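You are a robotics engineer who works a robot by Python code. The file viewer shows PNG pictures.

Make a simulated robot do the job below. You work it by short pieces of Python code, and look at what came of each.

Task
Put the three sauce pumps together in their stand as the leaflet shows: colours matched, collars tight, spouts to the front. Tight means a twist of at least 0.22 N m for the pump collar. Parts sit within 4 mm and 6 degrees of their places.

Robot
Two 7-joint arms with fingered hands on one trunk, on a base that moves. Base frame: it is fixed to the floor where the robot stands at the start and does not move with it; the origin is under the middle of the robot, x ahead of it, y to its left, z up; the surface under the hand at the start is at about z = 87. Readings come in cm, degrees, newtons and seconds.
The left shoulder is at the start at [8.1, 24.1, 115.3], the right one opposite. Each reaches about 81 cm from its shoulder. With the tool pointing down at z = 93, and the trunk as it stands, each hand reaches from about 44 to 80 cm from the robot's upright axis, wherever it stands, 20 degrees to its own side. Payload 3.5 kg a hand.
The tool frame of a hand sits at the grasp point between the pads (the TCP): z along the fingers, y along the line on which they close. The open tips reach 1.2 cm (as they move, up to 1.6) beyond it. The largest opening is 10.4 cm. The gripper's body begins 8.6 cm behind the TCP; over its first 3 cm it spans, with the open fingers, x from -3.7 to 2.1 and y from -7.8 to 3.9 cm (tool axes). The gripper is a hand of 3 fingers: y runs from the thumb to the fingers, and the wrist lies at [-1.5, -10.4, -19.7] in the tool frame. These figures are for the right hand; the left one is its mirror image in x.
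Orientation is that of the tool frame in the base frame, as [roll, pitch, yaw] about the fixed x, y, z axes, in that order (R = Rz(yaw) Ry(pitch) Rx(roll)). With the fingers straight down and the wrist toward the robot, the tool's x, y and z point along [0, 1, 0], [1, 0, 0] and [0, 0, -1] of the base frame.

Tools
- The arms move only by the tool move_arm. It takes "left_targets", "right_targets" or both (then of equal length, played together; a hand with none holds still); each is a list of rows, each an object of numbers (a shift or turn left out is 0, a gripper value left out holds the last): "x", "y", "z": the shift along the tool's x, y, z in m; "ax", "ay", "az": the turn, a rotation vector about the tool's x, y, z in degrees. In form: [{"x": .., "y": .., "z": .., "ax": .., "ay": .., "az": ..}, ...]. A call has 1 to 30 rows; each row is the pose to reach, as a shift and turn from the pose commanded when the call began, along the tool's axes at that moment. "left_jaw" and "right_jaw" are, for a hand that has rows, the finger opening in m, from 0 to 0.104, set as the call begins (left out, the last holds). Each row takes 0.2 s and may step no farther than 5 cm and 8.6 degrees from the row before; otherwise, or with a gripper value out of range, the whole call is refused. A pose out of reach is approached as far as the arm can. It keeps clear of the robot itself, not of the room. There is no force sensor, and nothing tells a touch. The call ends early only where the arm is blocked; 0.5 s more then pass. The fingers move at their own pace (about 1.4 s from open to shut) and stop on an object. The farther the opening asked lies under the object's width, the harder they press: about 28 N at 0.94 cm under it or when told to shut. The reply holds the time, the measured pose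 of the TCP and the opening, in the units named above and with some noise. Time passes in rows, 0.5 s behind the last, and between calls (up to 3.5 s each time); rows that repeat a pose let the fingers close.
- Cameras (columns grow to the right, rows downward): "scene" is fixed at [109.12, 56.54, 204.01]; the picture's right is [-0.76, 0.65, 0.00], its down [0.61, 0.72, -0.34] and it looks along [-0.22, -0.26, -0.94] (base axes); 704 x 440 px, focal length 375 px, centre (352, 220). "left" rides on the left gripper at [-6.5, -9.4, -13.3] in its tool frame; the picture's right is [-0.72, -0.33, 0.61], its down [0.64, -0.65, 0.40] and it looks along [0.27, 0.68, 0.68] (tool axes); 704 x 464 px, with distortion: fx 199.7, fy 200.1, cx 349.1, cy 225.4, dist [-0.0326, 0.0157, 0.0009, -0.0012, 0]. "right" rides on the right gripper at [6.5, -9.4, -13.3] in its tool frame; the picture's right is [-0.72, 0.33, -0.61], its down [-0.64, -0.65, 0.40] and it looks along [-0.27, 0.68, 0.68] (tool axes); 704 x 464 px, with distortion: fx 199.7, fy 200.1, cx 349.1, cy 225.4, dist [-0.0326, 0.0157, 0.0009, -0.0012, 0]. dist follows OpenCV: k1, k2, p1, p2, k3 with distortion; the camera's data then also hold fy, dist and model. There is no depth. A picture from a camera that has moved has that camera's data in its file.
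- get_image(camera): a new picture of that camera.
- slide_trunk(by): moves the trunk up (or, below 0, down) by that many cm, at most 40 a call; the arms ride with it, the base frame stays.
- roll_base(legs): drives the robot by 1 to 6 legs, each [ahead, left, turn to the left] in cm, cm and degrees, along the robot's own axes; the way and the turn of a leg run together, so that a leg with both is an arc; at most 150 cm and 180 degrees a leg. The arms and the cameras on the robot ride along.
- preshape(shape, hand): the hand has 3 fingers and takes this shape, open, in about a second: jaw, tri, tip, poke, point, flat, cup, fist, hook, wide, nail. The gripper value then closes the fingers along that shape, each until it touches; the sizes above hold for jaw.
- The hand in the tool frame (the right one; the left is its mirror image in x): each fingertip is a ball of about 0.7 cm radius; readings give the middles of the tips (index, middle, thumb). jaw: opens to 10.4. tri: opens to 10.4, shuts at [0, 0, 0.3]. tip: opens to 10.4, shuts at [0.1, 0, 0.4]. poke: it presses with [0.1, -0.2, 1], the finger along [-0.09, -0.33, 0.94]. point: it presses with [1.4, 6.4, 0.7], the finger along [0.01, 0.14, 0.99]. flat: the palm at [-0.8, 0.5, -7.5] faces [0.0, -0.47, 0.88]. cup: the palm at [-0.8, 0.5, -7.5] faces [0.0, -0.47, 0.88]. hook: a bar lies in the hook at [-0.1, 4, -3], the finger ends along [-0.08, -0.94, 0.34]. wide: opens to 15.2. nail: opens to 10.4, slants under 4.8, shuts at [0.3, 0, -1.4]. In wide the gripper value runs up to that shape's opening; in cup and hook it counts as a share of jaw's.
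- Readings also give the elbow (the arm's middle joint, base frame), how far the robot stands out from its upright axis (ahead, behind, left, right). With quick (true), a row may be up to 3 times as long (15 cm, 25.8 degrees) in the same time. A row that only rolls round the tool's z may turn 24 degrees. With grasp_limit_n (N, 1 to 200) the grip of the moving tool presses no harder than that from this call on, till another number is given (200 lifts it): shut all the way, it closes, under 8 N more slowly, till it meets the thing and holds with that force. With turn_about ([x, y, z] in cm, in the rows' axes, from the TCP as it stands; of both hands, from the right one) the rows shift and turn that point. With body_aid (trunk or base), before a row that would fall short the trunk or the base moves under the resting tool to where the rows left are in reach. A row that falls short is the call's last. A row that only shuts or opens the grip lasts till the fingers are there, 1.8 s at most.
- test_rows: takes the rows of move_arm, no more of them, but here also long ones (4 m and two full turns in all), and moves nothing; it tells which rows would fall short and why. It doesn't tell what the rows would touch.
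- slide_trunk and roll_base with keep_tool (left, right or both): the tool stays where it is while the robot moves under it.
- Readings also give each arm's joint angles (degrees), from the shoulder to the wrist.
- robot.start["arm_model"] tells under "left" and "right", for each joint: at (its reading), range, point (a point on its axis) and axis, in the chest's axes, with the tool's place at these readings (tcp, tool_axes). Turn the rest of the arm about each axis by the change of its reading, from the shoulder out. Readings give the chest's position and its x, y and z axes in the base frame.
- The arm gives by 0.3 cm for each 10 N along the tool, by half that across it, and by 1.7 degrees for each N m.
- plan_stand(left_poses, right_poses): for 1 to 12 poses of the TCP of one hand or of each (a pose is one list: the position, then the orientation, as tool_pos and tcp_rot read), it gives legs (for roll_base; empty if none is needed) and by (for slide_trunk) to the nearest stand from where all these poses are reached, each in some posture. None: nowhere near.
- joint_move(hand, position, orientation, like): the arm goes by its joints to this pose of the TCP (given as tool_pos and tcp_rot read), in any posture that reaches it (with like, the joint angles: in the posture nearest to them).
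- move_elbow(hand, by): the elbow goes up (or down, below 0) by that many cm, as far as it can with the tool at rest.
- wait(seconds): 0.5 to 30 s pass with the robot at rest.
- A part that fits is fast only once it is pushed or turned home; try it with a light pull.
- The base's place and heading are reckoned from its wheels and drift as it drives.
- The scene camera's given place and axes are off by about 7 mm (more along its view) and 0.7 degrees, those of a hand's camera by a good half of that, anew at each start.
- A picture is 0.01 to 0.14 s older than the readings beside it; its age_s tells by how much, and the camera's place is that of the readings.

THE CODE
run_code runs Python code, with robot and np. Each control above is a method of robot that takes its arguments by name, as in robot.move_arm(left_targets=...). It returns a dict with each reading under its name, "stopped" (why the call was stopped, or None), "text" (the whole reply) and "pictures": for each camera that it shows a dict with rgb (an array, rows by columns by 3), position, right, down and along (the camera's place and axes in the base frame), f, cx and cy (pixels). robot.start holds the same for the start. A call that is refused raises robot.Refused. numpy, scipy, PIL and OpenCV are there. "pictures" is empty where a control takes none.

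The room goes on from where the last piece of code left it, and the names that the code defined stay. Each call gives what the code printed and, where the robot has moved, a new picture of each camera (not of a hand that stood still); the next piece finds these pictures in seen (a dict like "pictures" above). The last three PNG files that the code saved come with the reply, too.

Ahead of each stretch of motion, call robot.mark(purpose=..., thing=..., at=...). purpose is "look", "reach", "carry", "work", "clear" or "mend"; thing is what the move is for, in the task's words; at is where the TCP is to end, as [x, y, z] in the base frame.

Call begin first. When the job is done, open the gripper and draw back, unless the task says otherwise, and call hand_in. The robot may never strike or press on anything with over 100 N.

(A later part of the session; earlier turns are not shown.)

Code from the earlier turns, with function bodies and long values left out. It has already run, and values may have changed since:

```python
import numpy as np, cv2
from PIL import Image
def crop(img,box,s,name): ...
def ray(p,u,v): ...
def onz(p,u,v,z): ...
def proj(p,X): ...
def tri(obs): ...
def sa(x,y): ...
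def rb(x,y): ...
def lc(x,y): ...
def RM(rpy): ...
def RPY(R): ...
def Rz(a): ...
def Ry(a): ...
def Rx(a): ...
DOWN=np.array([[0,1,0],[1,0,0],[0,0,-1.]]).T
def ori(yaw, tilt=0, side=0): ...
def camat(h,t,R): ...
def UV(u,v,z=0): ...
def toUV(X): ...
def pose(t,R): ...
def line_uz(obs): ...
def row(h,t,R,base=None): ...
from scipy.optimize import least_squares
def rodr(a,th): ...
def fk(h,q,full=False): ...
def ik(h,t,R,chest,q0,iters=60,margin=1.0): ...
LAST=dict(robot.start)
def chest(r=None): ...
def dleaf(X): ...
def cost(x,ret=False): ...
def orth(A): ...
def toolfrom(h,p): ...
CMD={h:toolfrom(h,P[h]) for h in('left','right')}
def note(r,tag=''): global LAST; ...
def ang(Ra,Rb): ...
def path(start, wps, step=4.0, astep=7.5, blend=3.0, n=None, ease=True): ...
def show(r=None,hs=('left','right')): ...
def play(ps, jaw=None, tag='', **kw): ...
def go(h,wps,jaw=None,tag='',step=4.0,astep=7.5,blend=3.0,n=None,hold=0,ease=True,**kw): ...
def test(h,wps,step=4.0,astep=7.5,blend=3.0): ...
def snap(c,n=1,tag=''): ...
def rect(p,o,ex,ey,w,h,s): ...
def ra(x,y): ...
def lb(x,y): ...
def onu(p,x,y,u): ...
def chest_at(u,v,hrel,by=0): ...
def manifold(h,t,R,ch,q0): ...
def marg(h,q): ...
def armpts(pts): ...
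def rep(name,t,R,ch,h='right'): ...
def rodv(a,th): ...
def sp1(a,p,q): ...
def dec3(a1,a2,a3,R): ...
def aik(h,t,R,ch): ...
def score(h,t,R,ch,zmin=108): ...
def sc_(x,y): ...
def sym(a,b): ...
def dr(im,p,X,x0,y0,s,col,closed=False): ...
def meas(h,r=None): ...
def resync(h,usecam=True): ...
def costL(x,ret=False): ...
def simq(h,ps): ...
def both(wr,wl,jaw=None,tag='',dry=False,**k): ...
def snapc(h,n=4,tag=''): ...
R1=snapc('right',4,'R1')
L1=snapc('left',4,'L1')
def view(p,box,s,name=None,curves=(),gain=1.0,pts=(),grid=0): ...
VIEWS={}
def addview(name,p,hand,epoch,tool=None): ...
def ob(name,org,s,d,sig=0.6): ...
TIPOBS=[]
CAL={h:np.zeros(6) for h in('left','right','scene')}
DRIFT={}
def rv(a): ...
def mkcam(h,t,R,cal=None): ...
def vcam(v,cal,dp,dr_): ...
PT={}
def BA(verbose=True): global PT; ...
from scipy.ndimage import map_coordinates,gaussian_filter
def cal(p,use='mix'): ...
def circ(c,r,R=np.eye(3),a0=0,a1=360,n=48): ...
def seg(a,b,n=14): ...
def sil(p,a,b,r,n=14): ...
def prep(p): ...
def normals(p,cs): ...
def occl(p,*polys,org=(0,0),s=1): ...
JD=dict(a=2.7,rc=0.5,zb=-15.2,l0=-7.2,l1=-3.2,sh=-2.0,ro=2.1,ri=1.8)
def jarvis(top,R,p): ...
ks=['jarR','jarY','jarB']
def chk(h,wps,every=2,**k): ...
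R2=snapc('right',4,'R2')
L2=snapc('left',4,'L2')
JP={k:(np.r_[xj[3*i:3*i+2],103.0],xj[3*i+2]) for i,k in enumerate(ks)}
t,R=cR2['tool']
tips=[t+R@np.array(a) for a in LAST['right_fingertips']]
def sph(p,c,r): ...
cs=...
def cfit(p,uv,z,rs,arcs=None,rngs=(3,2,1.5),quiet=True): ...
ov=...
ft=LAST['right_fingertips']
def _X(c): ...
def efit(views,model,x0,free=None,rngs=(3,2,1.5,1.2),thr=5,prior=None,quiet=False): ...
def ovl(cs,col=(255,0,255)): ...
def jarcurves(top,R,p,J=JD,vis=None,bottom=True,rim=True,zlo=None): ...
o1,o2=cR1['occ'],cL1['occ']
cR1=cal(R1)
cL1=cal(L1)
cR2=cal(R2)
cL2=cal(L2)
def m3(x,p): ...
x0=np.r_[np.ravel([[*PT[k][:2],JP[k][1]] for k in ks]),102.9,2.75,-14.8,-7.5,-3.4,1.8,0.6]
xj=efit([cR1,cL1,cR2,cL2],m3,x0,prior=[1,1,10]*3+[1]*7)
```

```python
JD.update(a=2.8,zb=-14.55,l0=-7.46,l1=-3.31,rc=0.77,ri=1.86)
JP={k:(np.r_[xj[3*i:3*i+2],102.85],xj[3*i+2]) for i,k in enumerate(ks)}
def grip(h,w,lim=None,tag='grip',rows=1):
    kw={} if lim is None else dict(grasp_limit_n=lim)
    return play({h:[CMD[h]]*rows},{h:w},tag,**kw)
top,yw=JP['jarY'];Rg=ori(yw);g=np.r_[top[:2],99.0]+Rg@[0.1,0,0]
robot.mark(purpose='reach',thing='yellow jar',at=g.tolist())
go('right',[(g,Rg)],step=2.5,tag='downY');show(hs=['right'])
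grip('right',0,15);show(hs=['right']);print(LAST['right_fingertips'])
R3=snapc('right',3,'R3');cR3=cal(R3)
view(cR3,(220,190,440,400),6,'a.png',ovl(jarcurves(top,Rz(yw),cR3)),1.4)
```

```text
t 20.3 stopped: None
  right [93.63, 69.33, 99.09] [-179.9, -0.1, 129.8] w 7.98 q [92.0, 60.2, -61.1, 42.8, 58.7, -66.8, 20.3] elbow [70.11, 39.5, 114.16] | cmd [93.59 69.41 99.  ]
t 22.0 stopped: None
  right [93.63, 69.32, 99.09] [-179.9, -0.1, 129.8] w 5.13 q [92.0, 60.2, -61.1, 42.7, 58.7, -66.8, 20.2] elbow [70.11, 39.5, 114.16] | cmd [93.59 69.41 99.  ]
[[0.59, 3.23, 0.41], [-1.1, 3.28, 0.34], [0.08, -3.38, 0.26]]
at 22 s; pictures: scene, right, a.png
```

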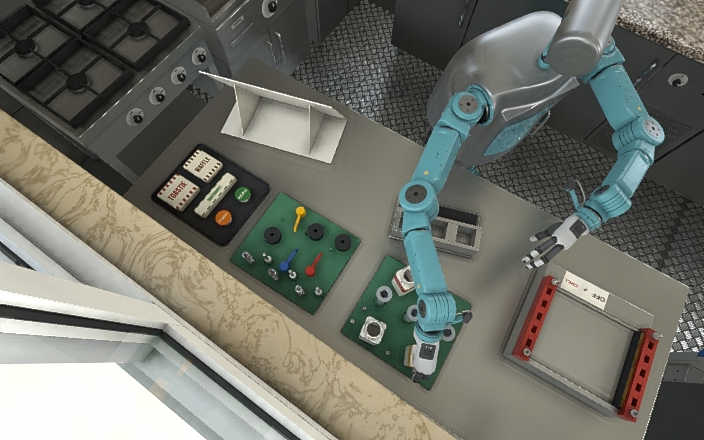

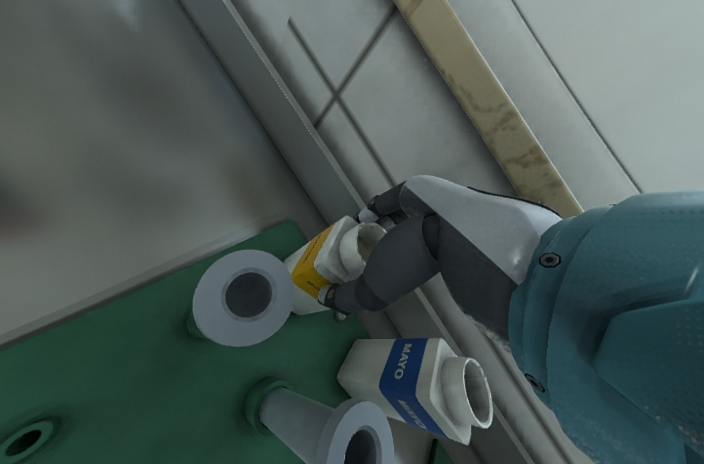

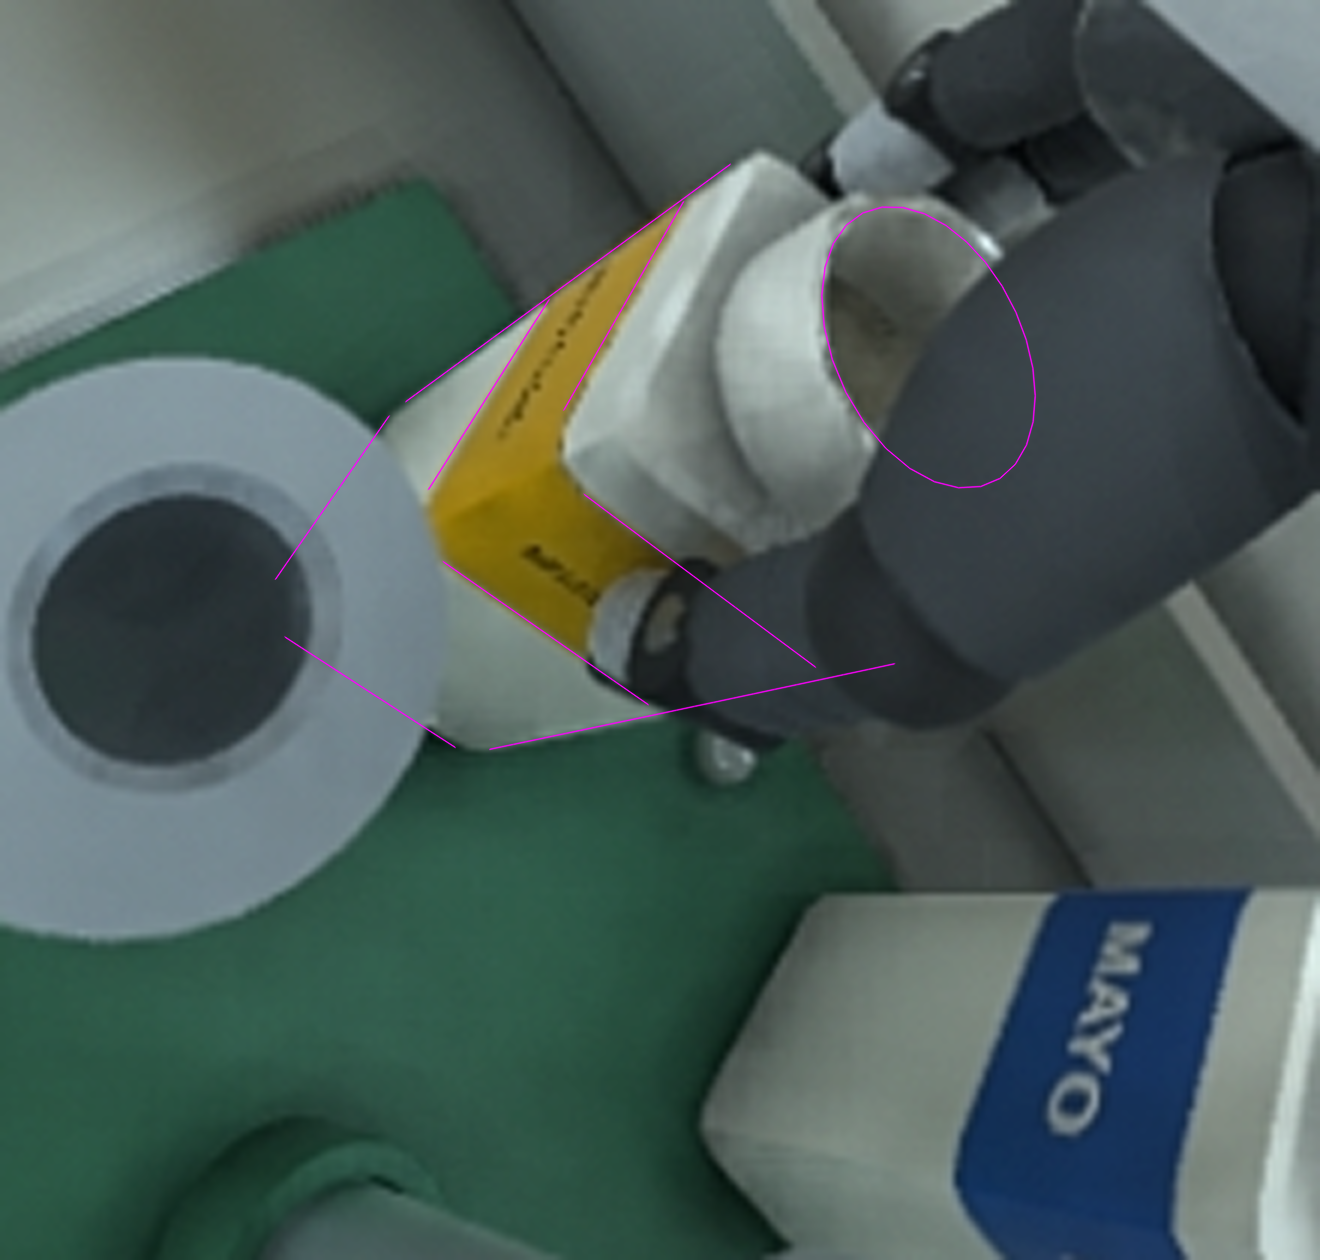

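```python
def pocket(st,i,hw=None,z=None):
    c=np.r_[st[:2],st[3] if z is None else z]+Rz(st[2])@[st[5]*i,0,0];return c
def standcurves(st,p,which=(-1,0,1),front=True):
    R=Rz(st[2]);h=st[4];cs=[]
    for i in which:
        c=pocket(st,i)
        for k in range(4): cs.append((c+seg([h,-h+.4,0],[h,h-.4,0],14)@(R@Rz(90*k)).T,-1))
    return cs
st0=[63.3,45.64,125.2,93.73,2.9,9.05]
ST=efit([cR1,cL1,cL2],lambda x,p:standcurves(x,p),st0,rngs=(2,1.5,1.2))
view(cL2,(460,190,704,400),5,'a.png',ovl(standcurves(ST,cL2)),1.1);view(cR1,(0,250,220,464),5,'b.png',ovl(standcurves(ST,cR1)),1.5)
g,Rg=CMD['right'];Rp=ori(ST[2]);pk=pocket(ST,0)
hov=np.r_[pk[:2],106.3]+Rp@[0.1,0,0]
wY=[(g+[-0.1,-0.2,4],Rg),(g+[-1.2,-2.2,16.5],Rg),([78,57.5,116.5],ori(80)),(hov+[1.5,1.2,6],ori(120)),(hov,Rp)]
chk('right',wY)
```

```text
fit [63.24, 45.67, 125.6, 93.83, 2.93, 9.0] n 415 mad 0.19 sd [0.01, 0.01, 0.03, 0.01, 0.0, 0.01]
   [ 93.3  68.9 104.8] [100.  59. -61.  42.  56. -74.  18.] 0.01 elbow uv [ 79.  17. 116.]
   [ 92.7  67.7 112.4] [112.  56. -61.  37.  53. -82.  13.] 0.01 elbow uv [ 78.  18. 120.]
   [ 89.3  65.1 115.7] [112.  64. -59.  54.  58. -90.  12.] 0.01 elbow uv [ 79.  14. 120.]
   [ 84.1  61.6 116.1] [108.  74. -55.  73.  71. -94.   9.] 0.0 elbow uv [ 78.   8. 118.]
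   [ 78.9  58.1 116.4] [105.  82. -53.  87.  85. -96.   4.] 0.0 elbow uv [ 78.   4. 117.]
   [ 74.   54.3 115.2] [103.  92. -52.  98.  99. -93.  -3.] 0.0 elbow uv [ 76.  -0. 117.]
   [ 69.2  50.4 113.7] [102. 100. -55. 108. 112. -90. -12.] 0.0 elbow uv [ 74.  -4. 117.]
   [ 64.7  46.9 111.4] [104. 107. -59. 118. 122. -87. -22.] 0.0 elbow uv [ 71.  -7. 116.]
   [ 63.2  45.6 106.3] [103. 114. -68. 125. 123. -79. -31.] 0.0 elbow uv [ 69.  -9. 116.]
18 every row is in reach
at 22 s; pictures: scene, a.png, b.png
```

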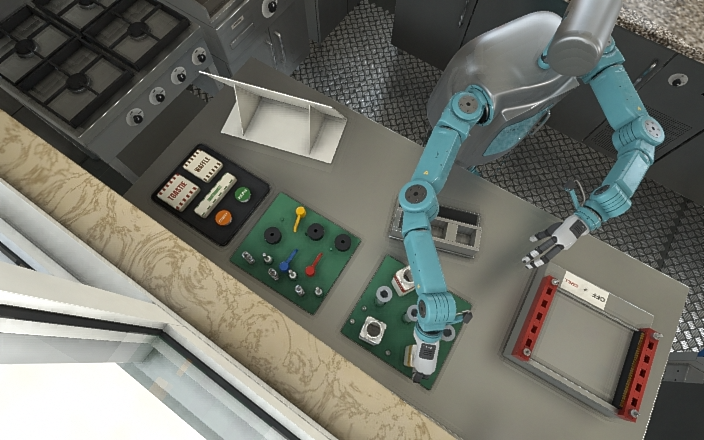

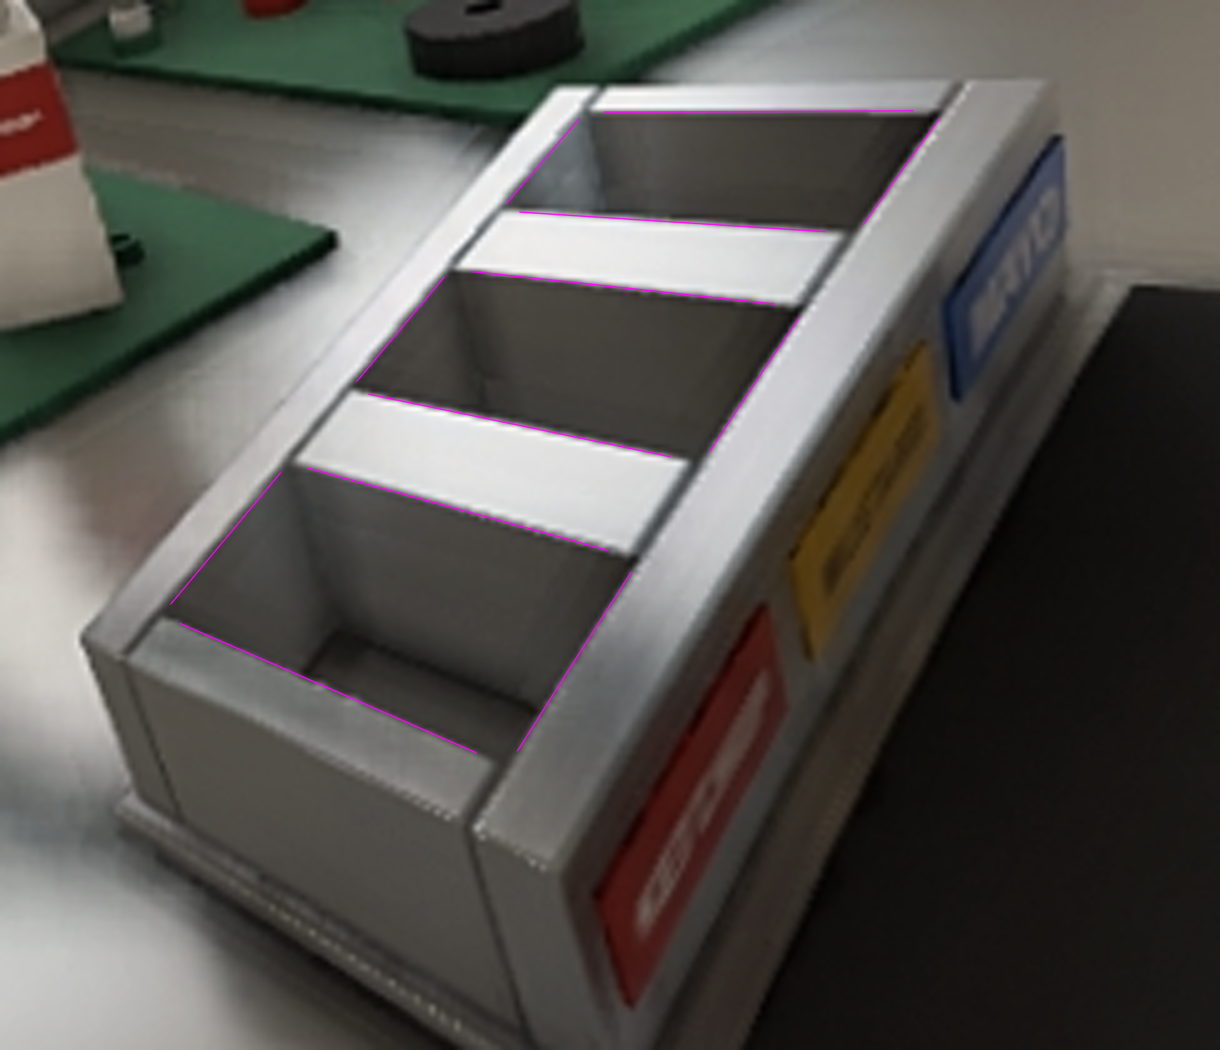

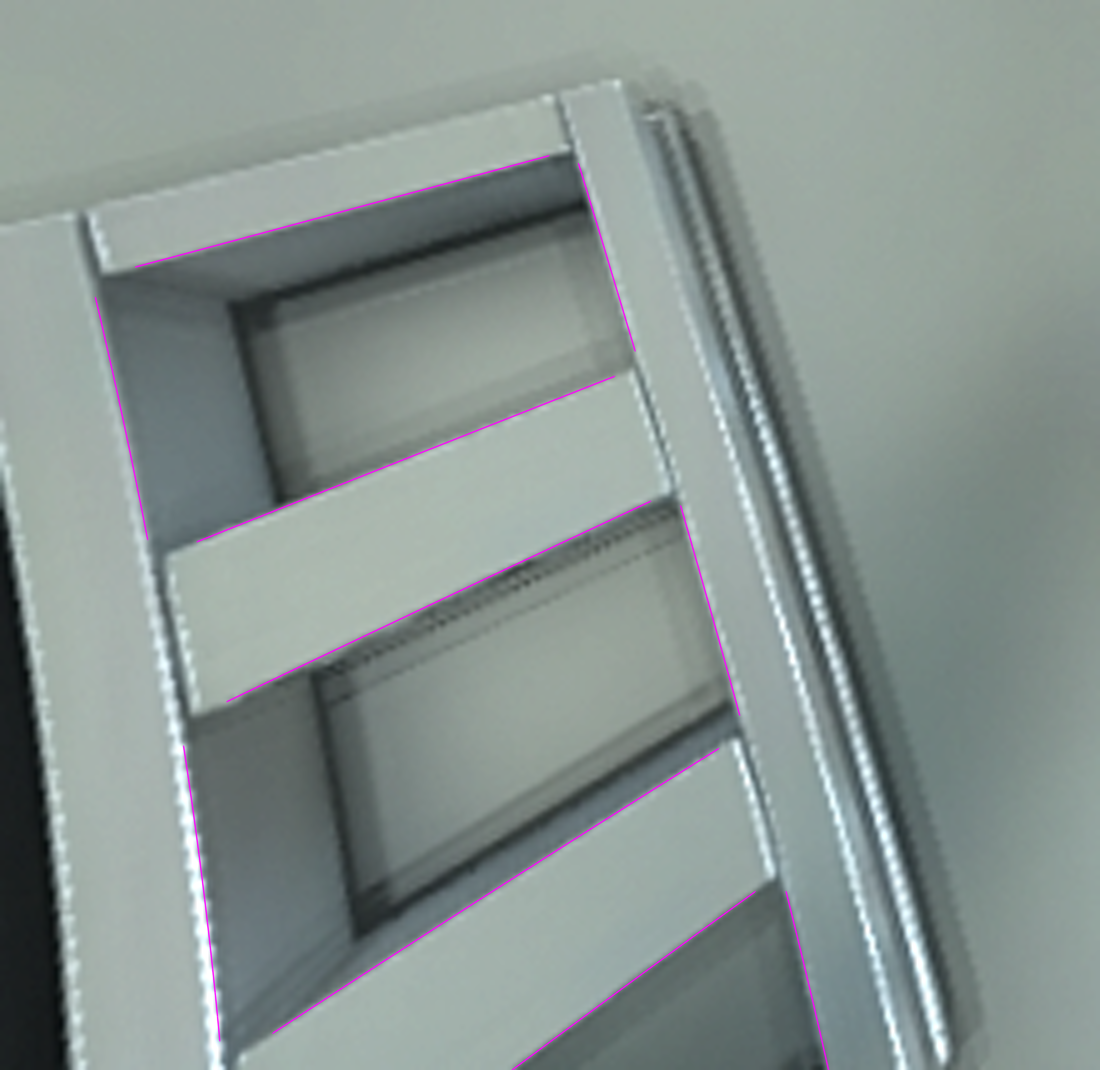

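```python
robot.mark(purpose='carry',thing='yellow jar',at=[float(pk[0]),float(pk[1]),99.2])
go('right',wY,tag='carryY',hold=1);show(hs=['right'])
R4=snapc('right',4,'R4');L4=snapc('left',4,'L4');cR4=cal(R4);cL4={**cL2,'rgb':L4['rgb']};cL4.pop('f32');cL4.pop('occ')
t,R=cR4['tool'];top=t+R@[-0.1,0,-3.8];Rj=R@DOWN.T
view(cR4,(180,190,440,420),5,'a.png',ovl(jarcurves(top,Rj,cR4))+ovl(standcurves(ST,cR4),(0,255,255)),1.4)
view(cL4,(470,60,704,340),5,'b.png',ovl(jarcurves(top,Rj,cL4))+ovl(standcurves(ST,cL4),(0,255,255)),1.1)
```

```text
t 26.2 stopped: None
  right [63.2, 45.45, 106.44] [179.9, 0.0, -144.6] w 4.95 q [102.8, 114.2, -67.2, 124.8, 123.7, -79.5, -31.3] elbow [68.77, 12.08, 115.52] | cmd [ 63.15  45.61 106.3 ]
at 26 s; pictures: scene, right, a.png, b.png
```

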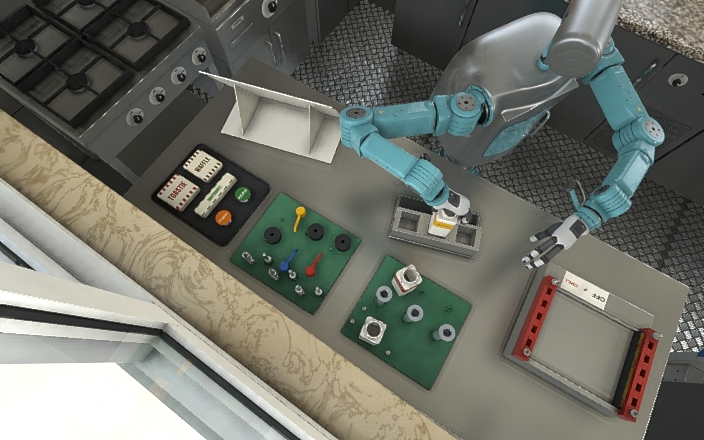

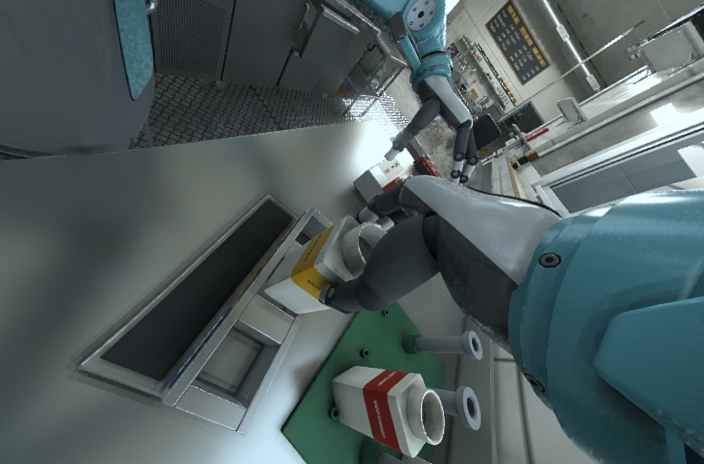

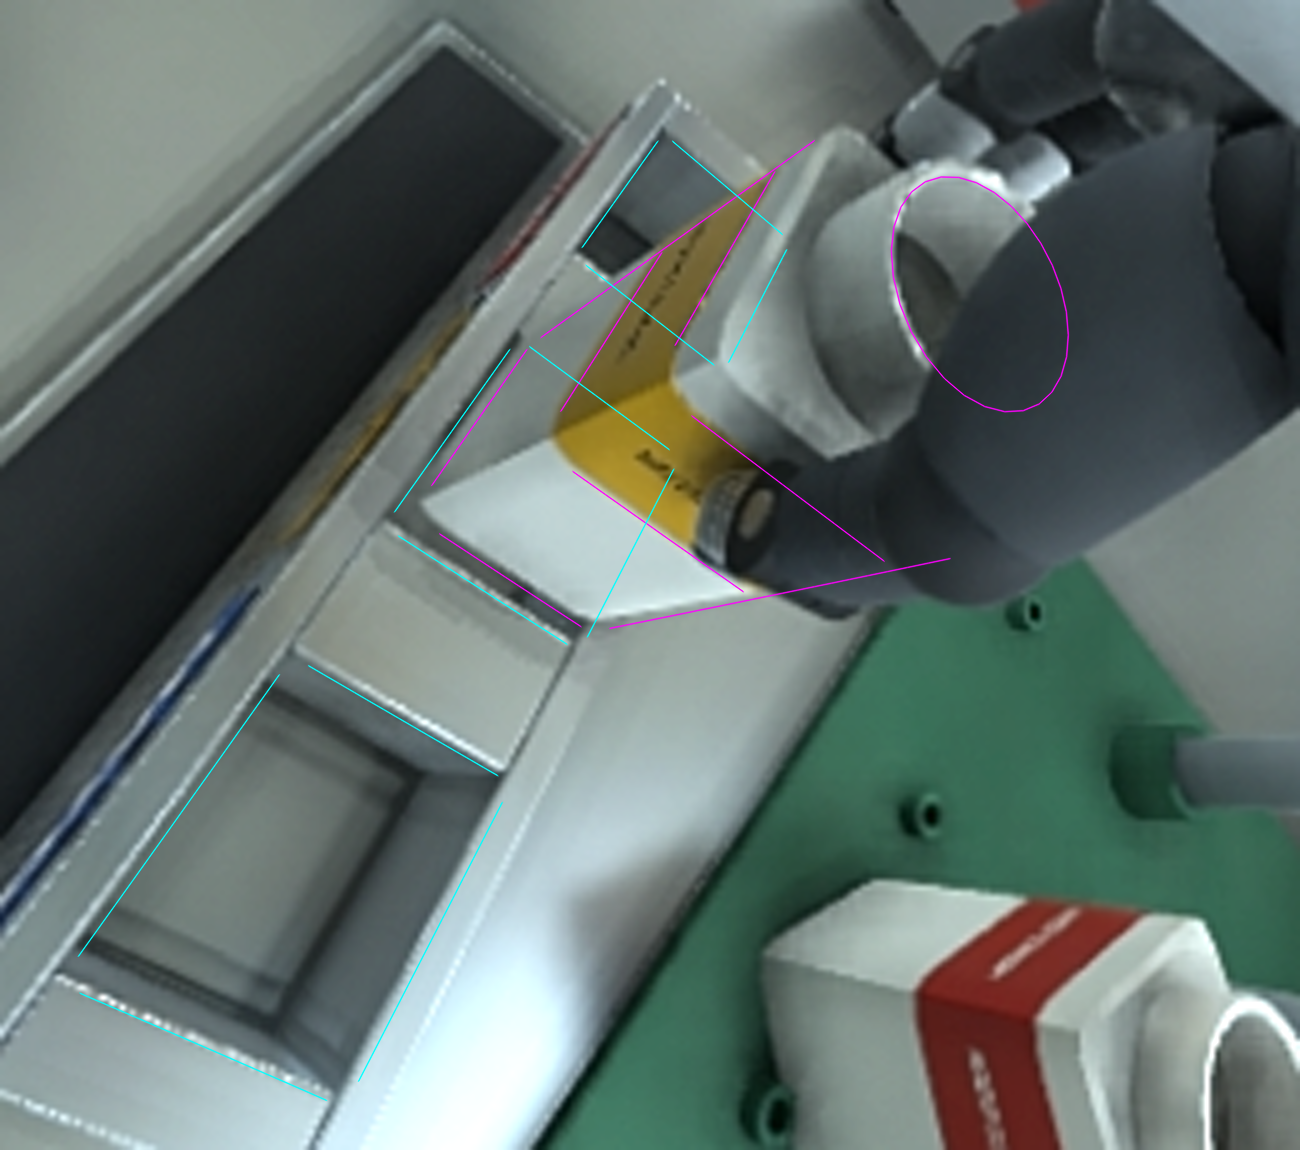

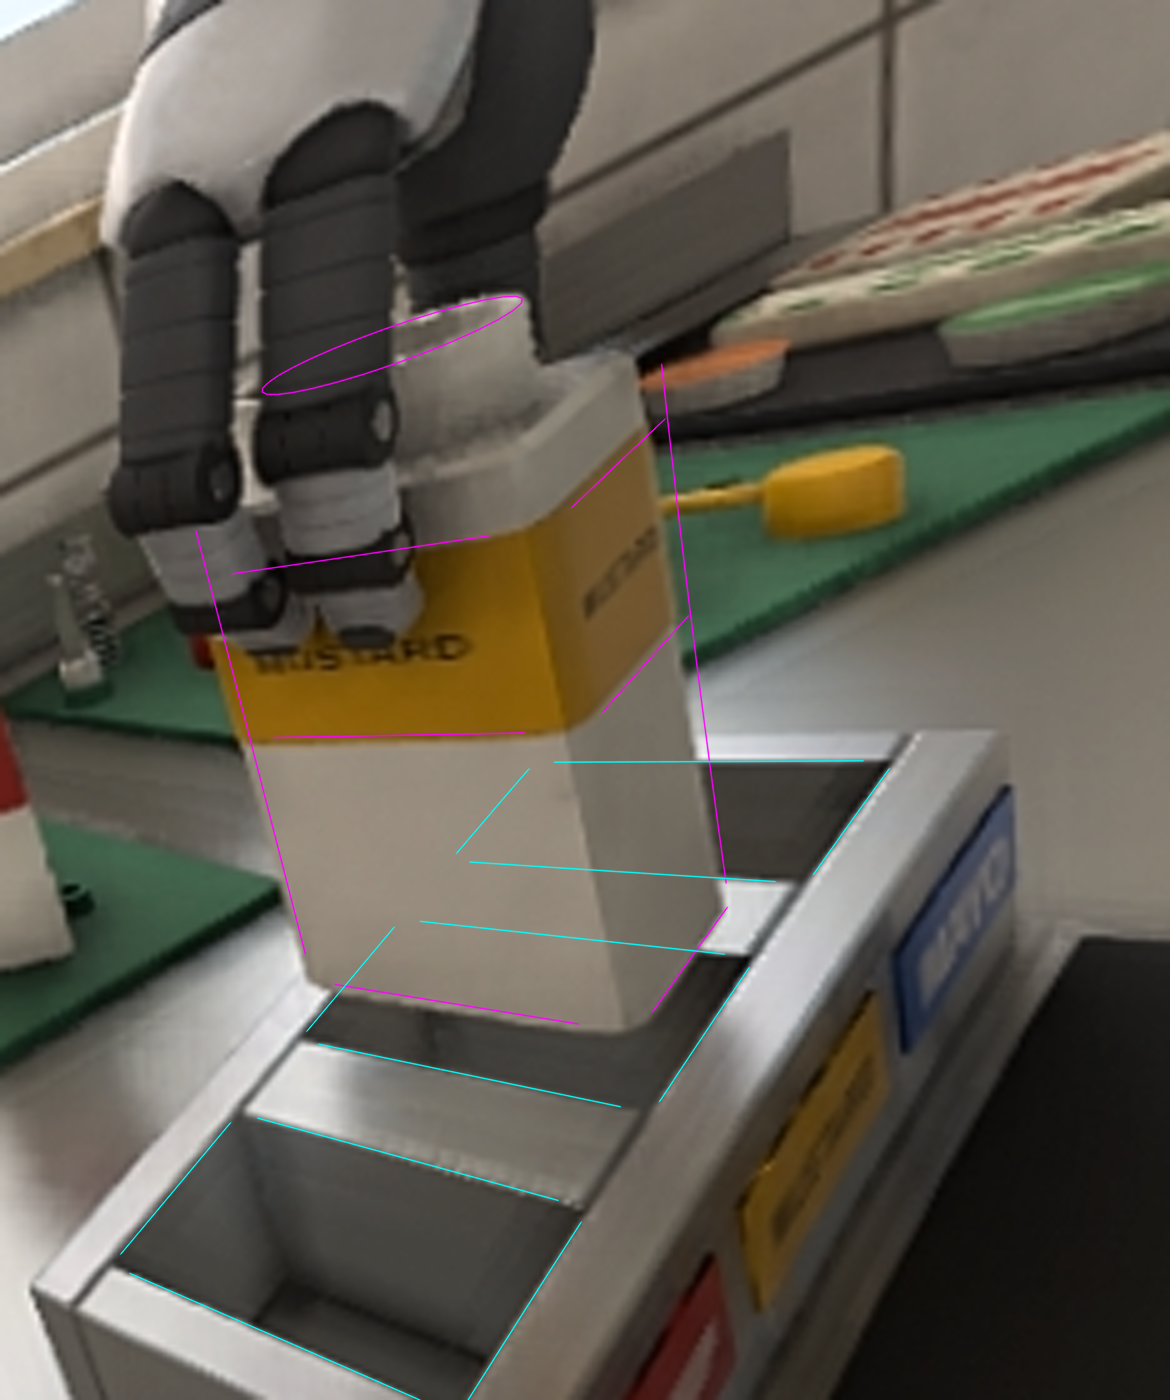

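```python
addview('R4',R4,'right',1)
ob('R4',(180,190),5,dict(ring3=(1035,612),ring2=(930,816),ring1=(773,1110),sLF=(663,80),rFL=(665,131),yFR=(383,518),yBR=(577,642),bFL=(287,652),bBL=(503,776),bFR=(55,975),bBR=(336,1103)),0.6)
for k in('cyl2','cyl3'):
    u,c,r_=cfit(cR4,proj(cR4,PT[k])[0],102.25,[1.0,2.1]);print(k,u,c,r_);VIEWS['R4']['obs'][k]=(u[0],u[1],0.5)
for nm in('R2','R1'):
    for k in ks:
        if k in VIEWS[nm]['obs']:
            u=proj({'R2':cR2,'R1':cR1}[nm],np.r_[JP[k][0][:2],102.82])[0];VIEWS[nm]['obs'][k]=(u[0],u[1],0.5)
BA(False)
def fresh(c,p): 
    q={k:v for k,v in c.items() if k not in('f32','occ')};q['rgb']=p['rgb'];return q
cR1=fresh(VIEWS['R1']['cam'],R1);cL1=fresh(VIEWS['L1']['cam'],L1);cL2=fresh(VIEWS['L2']['cam'],L2);cR4=fresh(VIEWS['R4']['cam'],R4)
occl(cR4,[(415,500),(530,340),(780,150),(850,110),(1300,0),(1300,420),(1080,570),(850,630),(600,630)],org=(180,190),s=5)
ST=efit([cR1,cL1,cL2,cR4],lambda x,p:standcurves(x,p),ST,rngs=(2,1.5,1.2))
LW=fresh(cL2,L2)
cR4=fresh(cR4,R4);cL4=fresh(LW,L4)
THUMB=[(690,540),(705,480),(790,450),(880,440),(925,350),(1010,220),(1200,115),(1300,110),(1300,420),(1080,570),(850,630),(720,590)]
occl(cR4,THUMB,org=(180,190),s=5)
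occl(cL4,[(100,200),(400,100),(410,480),(430,650),(200,660),(100,520)],org=(470,60),s=5)
t,R=cal(R4)['tool']
def jarpose(x): return np.array(x[:3]),Rz(x[5])@rv([x[3],x[4],0])
def jm(x,p,vis):
    top,Rj=jarpose(x);return jarcurves(top,Rj,p,dict(JD,a=x[6],rc=x[7],zb=x[8]),vis[id(p)])
x0=np.r_[t+R@[-0.2,0,-3.8],0,0,125.6,2.75,0.7,-14.6];vis={id(p):jarvis(*jarpose(x0),p) for p in(cR4,cL4)}
x=efit([cR4,cL4],lambda x,p:jm(x,p,vis),x0,rngs=(4,3,2,1.5))
top,Rj=jarpose(x);print('foot',top+Rj@[0,0,-15],'pocket',pocket(ST,0),'in tool',R.T@(top-t))
view(cR4,(180,190,440,420),5,'a.png',ovl(jm(x,cR4,vis))+ovl(standcurves(ST,cR4),(0,255,255)),1.4)
view(cL4,(470,100,704,310),5,'b.png',ovl(jm(x,cL4,vis))+ovl(standcurves(ST,cL4),(0,255,255)),1.1)
```

```text
cyl2 [471.5  406.97] [ 87.7   59.92 102.25] [1.17 2.15]
cyl3 [474.77 344.27] [ 84.61  68.94 102.25] [0.97 2.13]
S rms 0.35 dp [-0. -0. -0. -0. -0. -0.] []
R0 rms 0.47 dp [-0.    0.01  0.    0.01  0.01  0.  ] [('sRB', [0.3, -1.4])]
L0 rms 0.44 dp [ 0.   -0.01  0.02 -0.03 -0.03 -0.01] []
R1 rms 0.27 dp [ 0.01 -0.   -0.01  0.06 -0.   -0.06] []
L1 rms 0.38 dp [-0.02  0.01 -0.01 -0.    0.01  0.02] []
R2 rms 0.2 dp [-0.01 -0.01  0.03 -0.04 -0.01 -0.01] []
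L2 rms 0.44 dp [-0.01 -0.    0.    0.02  0.04 -0.01] []
R4 rms 0.41 dp [ 0.03  0.   -0.03 -0.03 -0.03  0.07] []
left [ 0.19 -0.32 -0.7   0.13  0.05  0.01] +- [0.13 0.13 0.15 0.13 0.1  0.12]
right [ 0.04 -0.53 -0.19  0.21 -0.27  0.15] +- [0.07 0.08 0.11 0.11 0.09 0.11]
scene [-0.08 -0.12 -0.1   0.05  0.31  0.2 ] +- [0.43 0.41 0.34 0.2  0.22 0.19]
drift {0: array([-0.39,  0.3 ,  0.63])}
fit [63.15, 45.57, 125.55, 93.85, 2.93, 9.01] n 526 mad 0.16 sd [0.0, 0.01, 0.03, 0.01, 0.0, 0.01]
fit [63.44, 45.63, 110.17, 1.13, -0.47, 126.12, 2.85, 0.88, -14.6] n 215 mad 0.21 sd [0.02, 0.02, 0.02, 0.1, 0.13, 0.31, 0.02, 0.08, 0.03]
foot [63.13 45.56 95.18] pocket [63.15 45.57 93.85] in tool [-0.31  0.01 -3.73]
at 26 s; pictures: a.png, b.png
```

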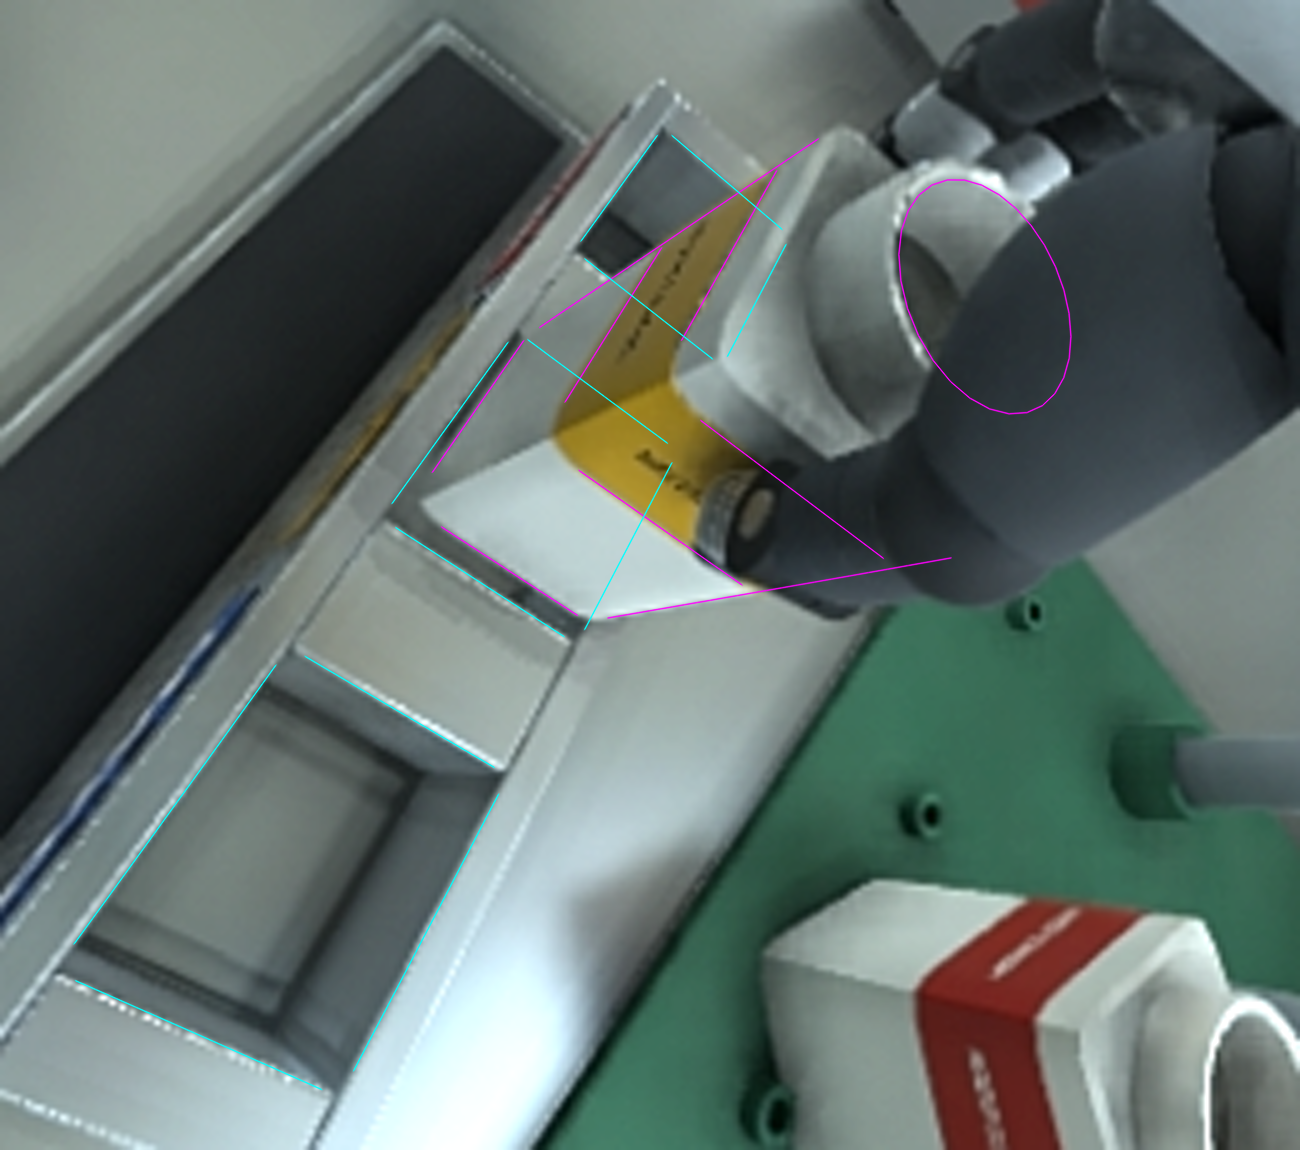

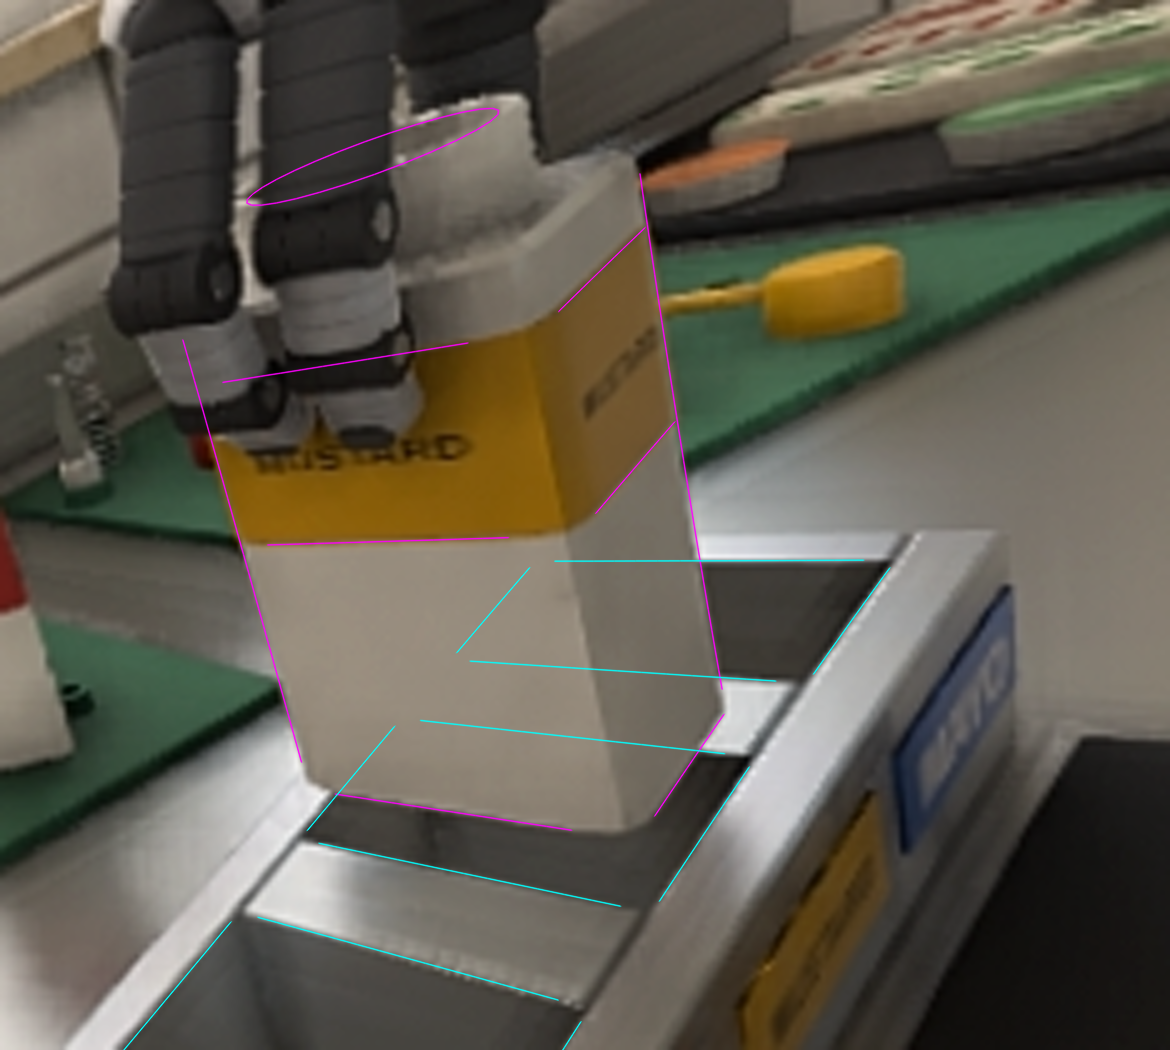

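```python
def zon(p,u,v,xy):
    o,d=ray(p,u,v);s=(np.array(xy[:2])-o[:2])@d[:2]/(d[:2]@d[:2]);X=o+s*d;return X[2],np.linalg.norm(X[:2]-xy[:2])
Rs=Rz(ST[2]);h=ST[4]
print(zon(cR1,277/6-.4,250+367/6-.4,pocket(ST,1)+Rs@[h,h,0]),zon(cR1,428/6-.4,250+1122/6-.4,pocket(ST,0)+Rs@[-h,h,0]),zon(cL2,350+709/4-.4,160+622/4-.4,pocket(ST,1)+Rs@[-h,-h,0]),zon(cR4,180+418/5-.4,190+772/5-.4,pocket(ST,-1)+Rs@[h,-h,0]))
def align(pt,Robj,pt_to,R_to,h='right'):
    # commanded pose that takes a held thing's point/orientation (as measured now) to the wanted ones
    t,R=CMD[h];D=R_to@Robj.T;return np.array(pt_to,float)+D@(t-pt),D@R
foot=top+Rj@[0,0,-15.3];pk=pocket(ST,0)
a=align(foot,Rj,np.r_[pk[:2],94.0],Rs);b=align(foot,Rj,np.r_[pk[:2],87.9],Rs);print(a[0],RPY(a[1]),b[0])
chk('right',[a,b],step=1.5,blend=0.3)
```

```text
(np.float64(87.82307251045498), np.float64(0.009706166573699779)) (np.float64(87.62038746549408), np.float64(0.07559203589138185)) (np.float64(88.07939420768079), np.float64(0.012166428257554021)) (np.float64(87.27779943585135), np.float64(0.006786185711460994))
[ 62.94  45.56 105.42] [-179.54    1.13 -144.97] [62.94 45.56 99.32]
   [ 62.9  45.6 104.2] [102. 116. -71. 128. 121. -75. -32.] 0.0 elbow uv [ 68. -10. 115.]
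   [ 62.9  45.6 101.4] [101. 118. -76. 130. 118. -70. -35.] 0.0 elbow uv [ 68. -10. 115.]
   [62.9 45.6 99.3] [100. 119. -80. 130. 116. -67. -37.] 0.01 elbow uv [ 67. -11. 115.]
6 every row is in reach
at 26 s; pictures: scene
```

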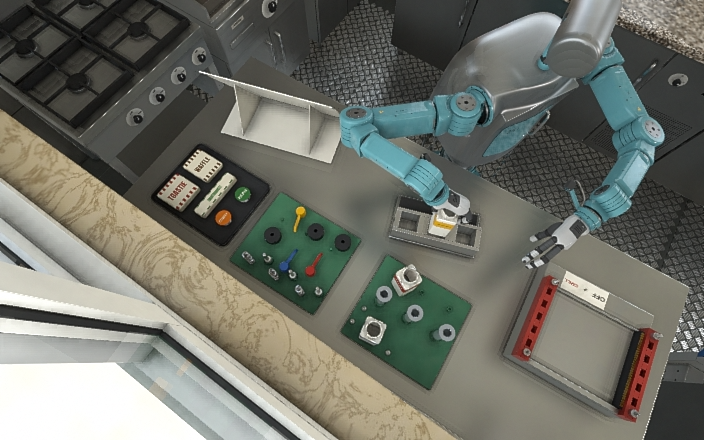

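```python
b=align(foot,Rj,np.r_[pk[:2],87.75],Rs)
go('right',[a,b],step=1.3,blend=0.3,tag='insY');show(hs=['right'])
R5=snapc('right',2,'R5');L5=snapc('left',2,'L5');cR5=cal(R5);cL5=fresh(LW,L5)
top5=np.r_[pk[:2],103.05]
A=view(cR5,(200,190,440,400),4,None,ovl(jarcurves(top5,Rs,cR5,bottom=False,zlo=-9))+ovl(standcurves(ST,cR5),(0,255,255)),1.4)
B=view(cL5,(470,130,704,340),4,None,ovl(jarcurves(top5,Rs,cL5,bottom=False,zlo=-9))+ovl(standcurves(ST,cL5),(0,255,255)),1.1)
Image.fromarray(np.hstack([A,B])).save('a.png')
cS=vcam(VIEWS['S'],CAL['scene'],np.zeros(6),DRIFT[0])
def scene(n=2): return {**cS,'rgb':snap('scene',n)['rgb']}
sc=scene();e=np.array(LAST['right_elbow']);view(sc,(290,70,440,190),6,'b.png',[sph(sc,e,5),seg(e-[0,0,6],e+[0,0,6])])
```

```text
t 28.0 stopped: None
  right [62.98, 45.32, 99.18] [-179.7, 1.1, -145.0] w 4.93 q [102.0, 119.0, -82.6, 130.7, 115.6, -66.8, -36.9] elbow [67.76, 10.18, 115.03] | cmd [62.94 45.56 99.17]
at 28 s; pictures: scene, right, a.png, b.png
```

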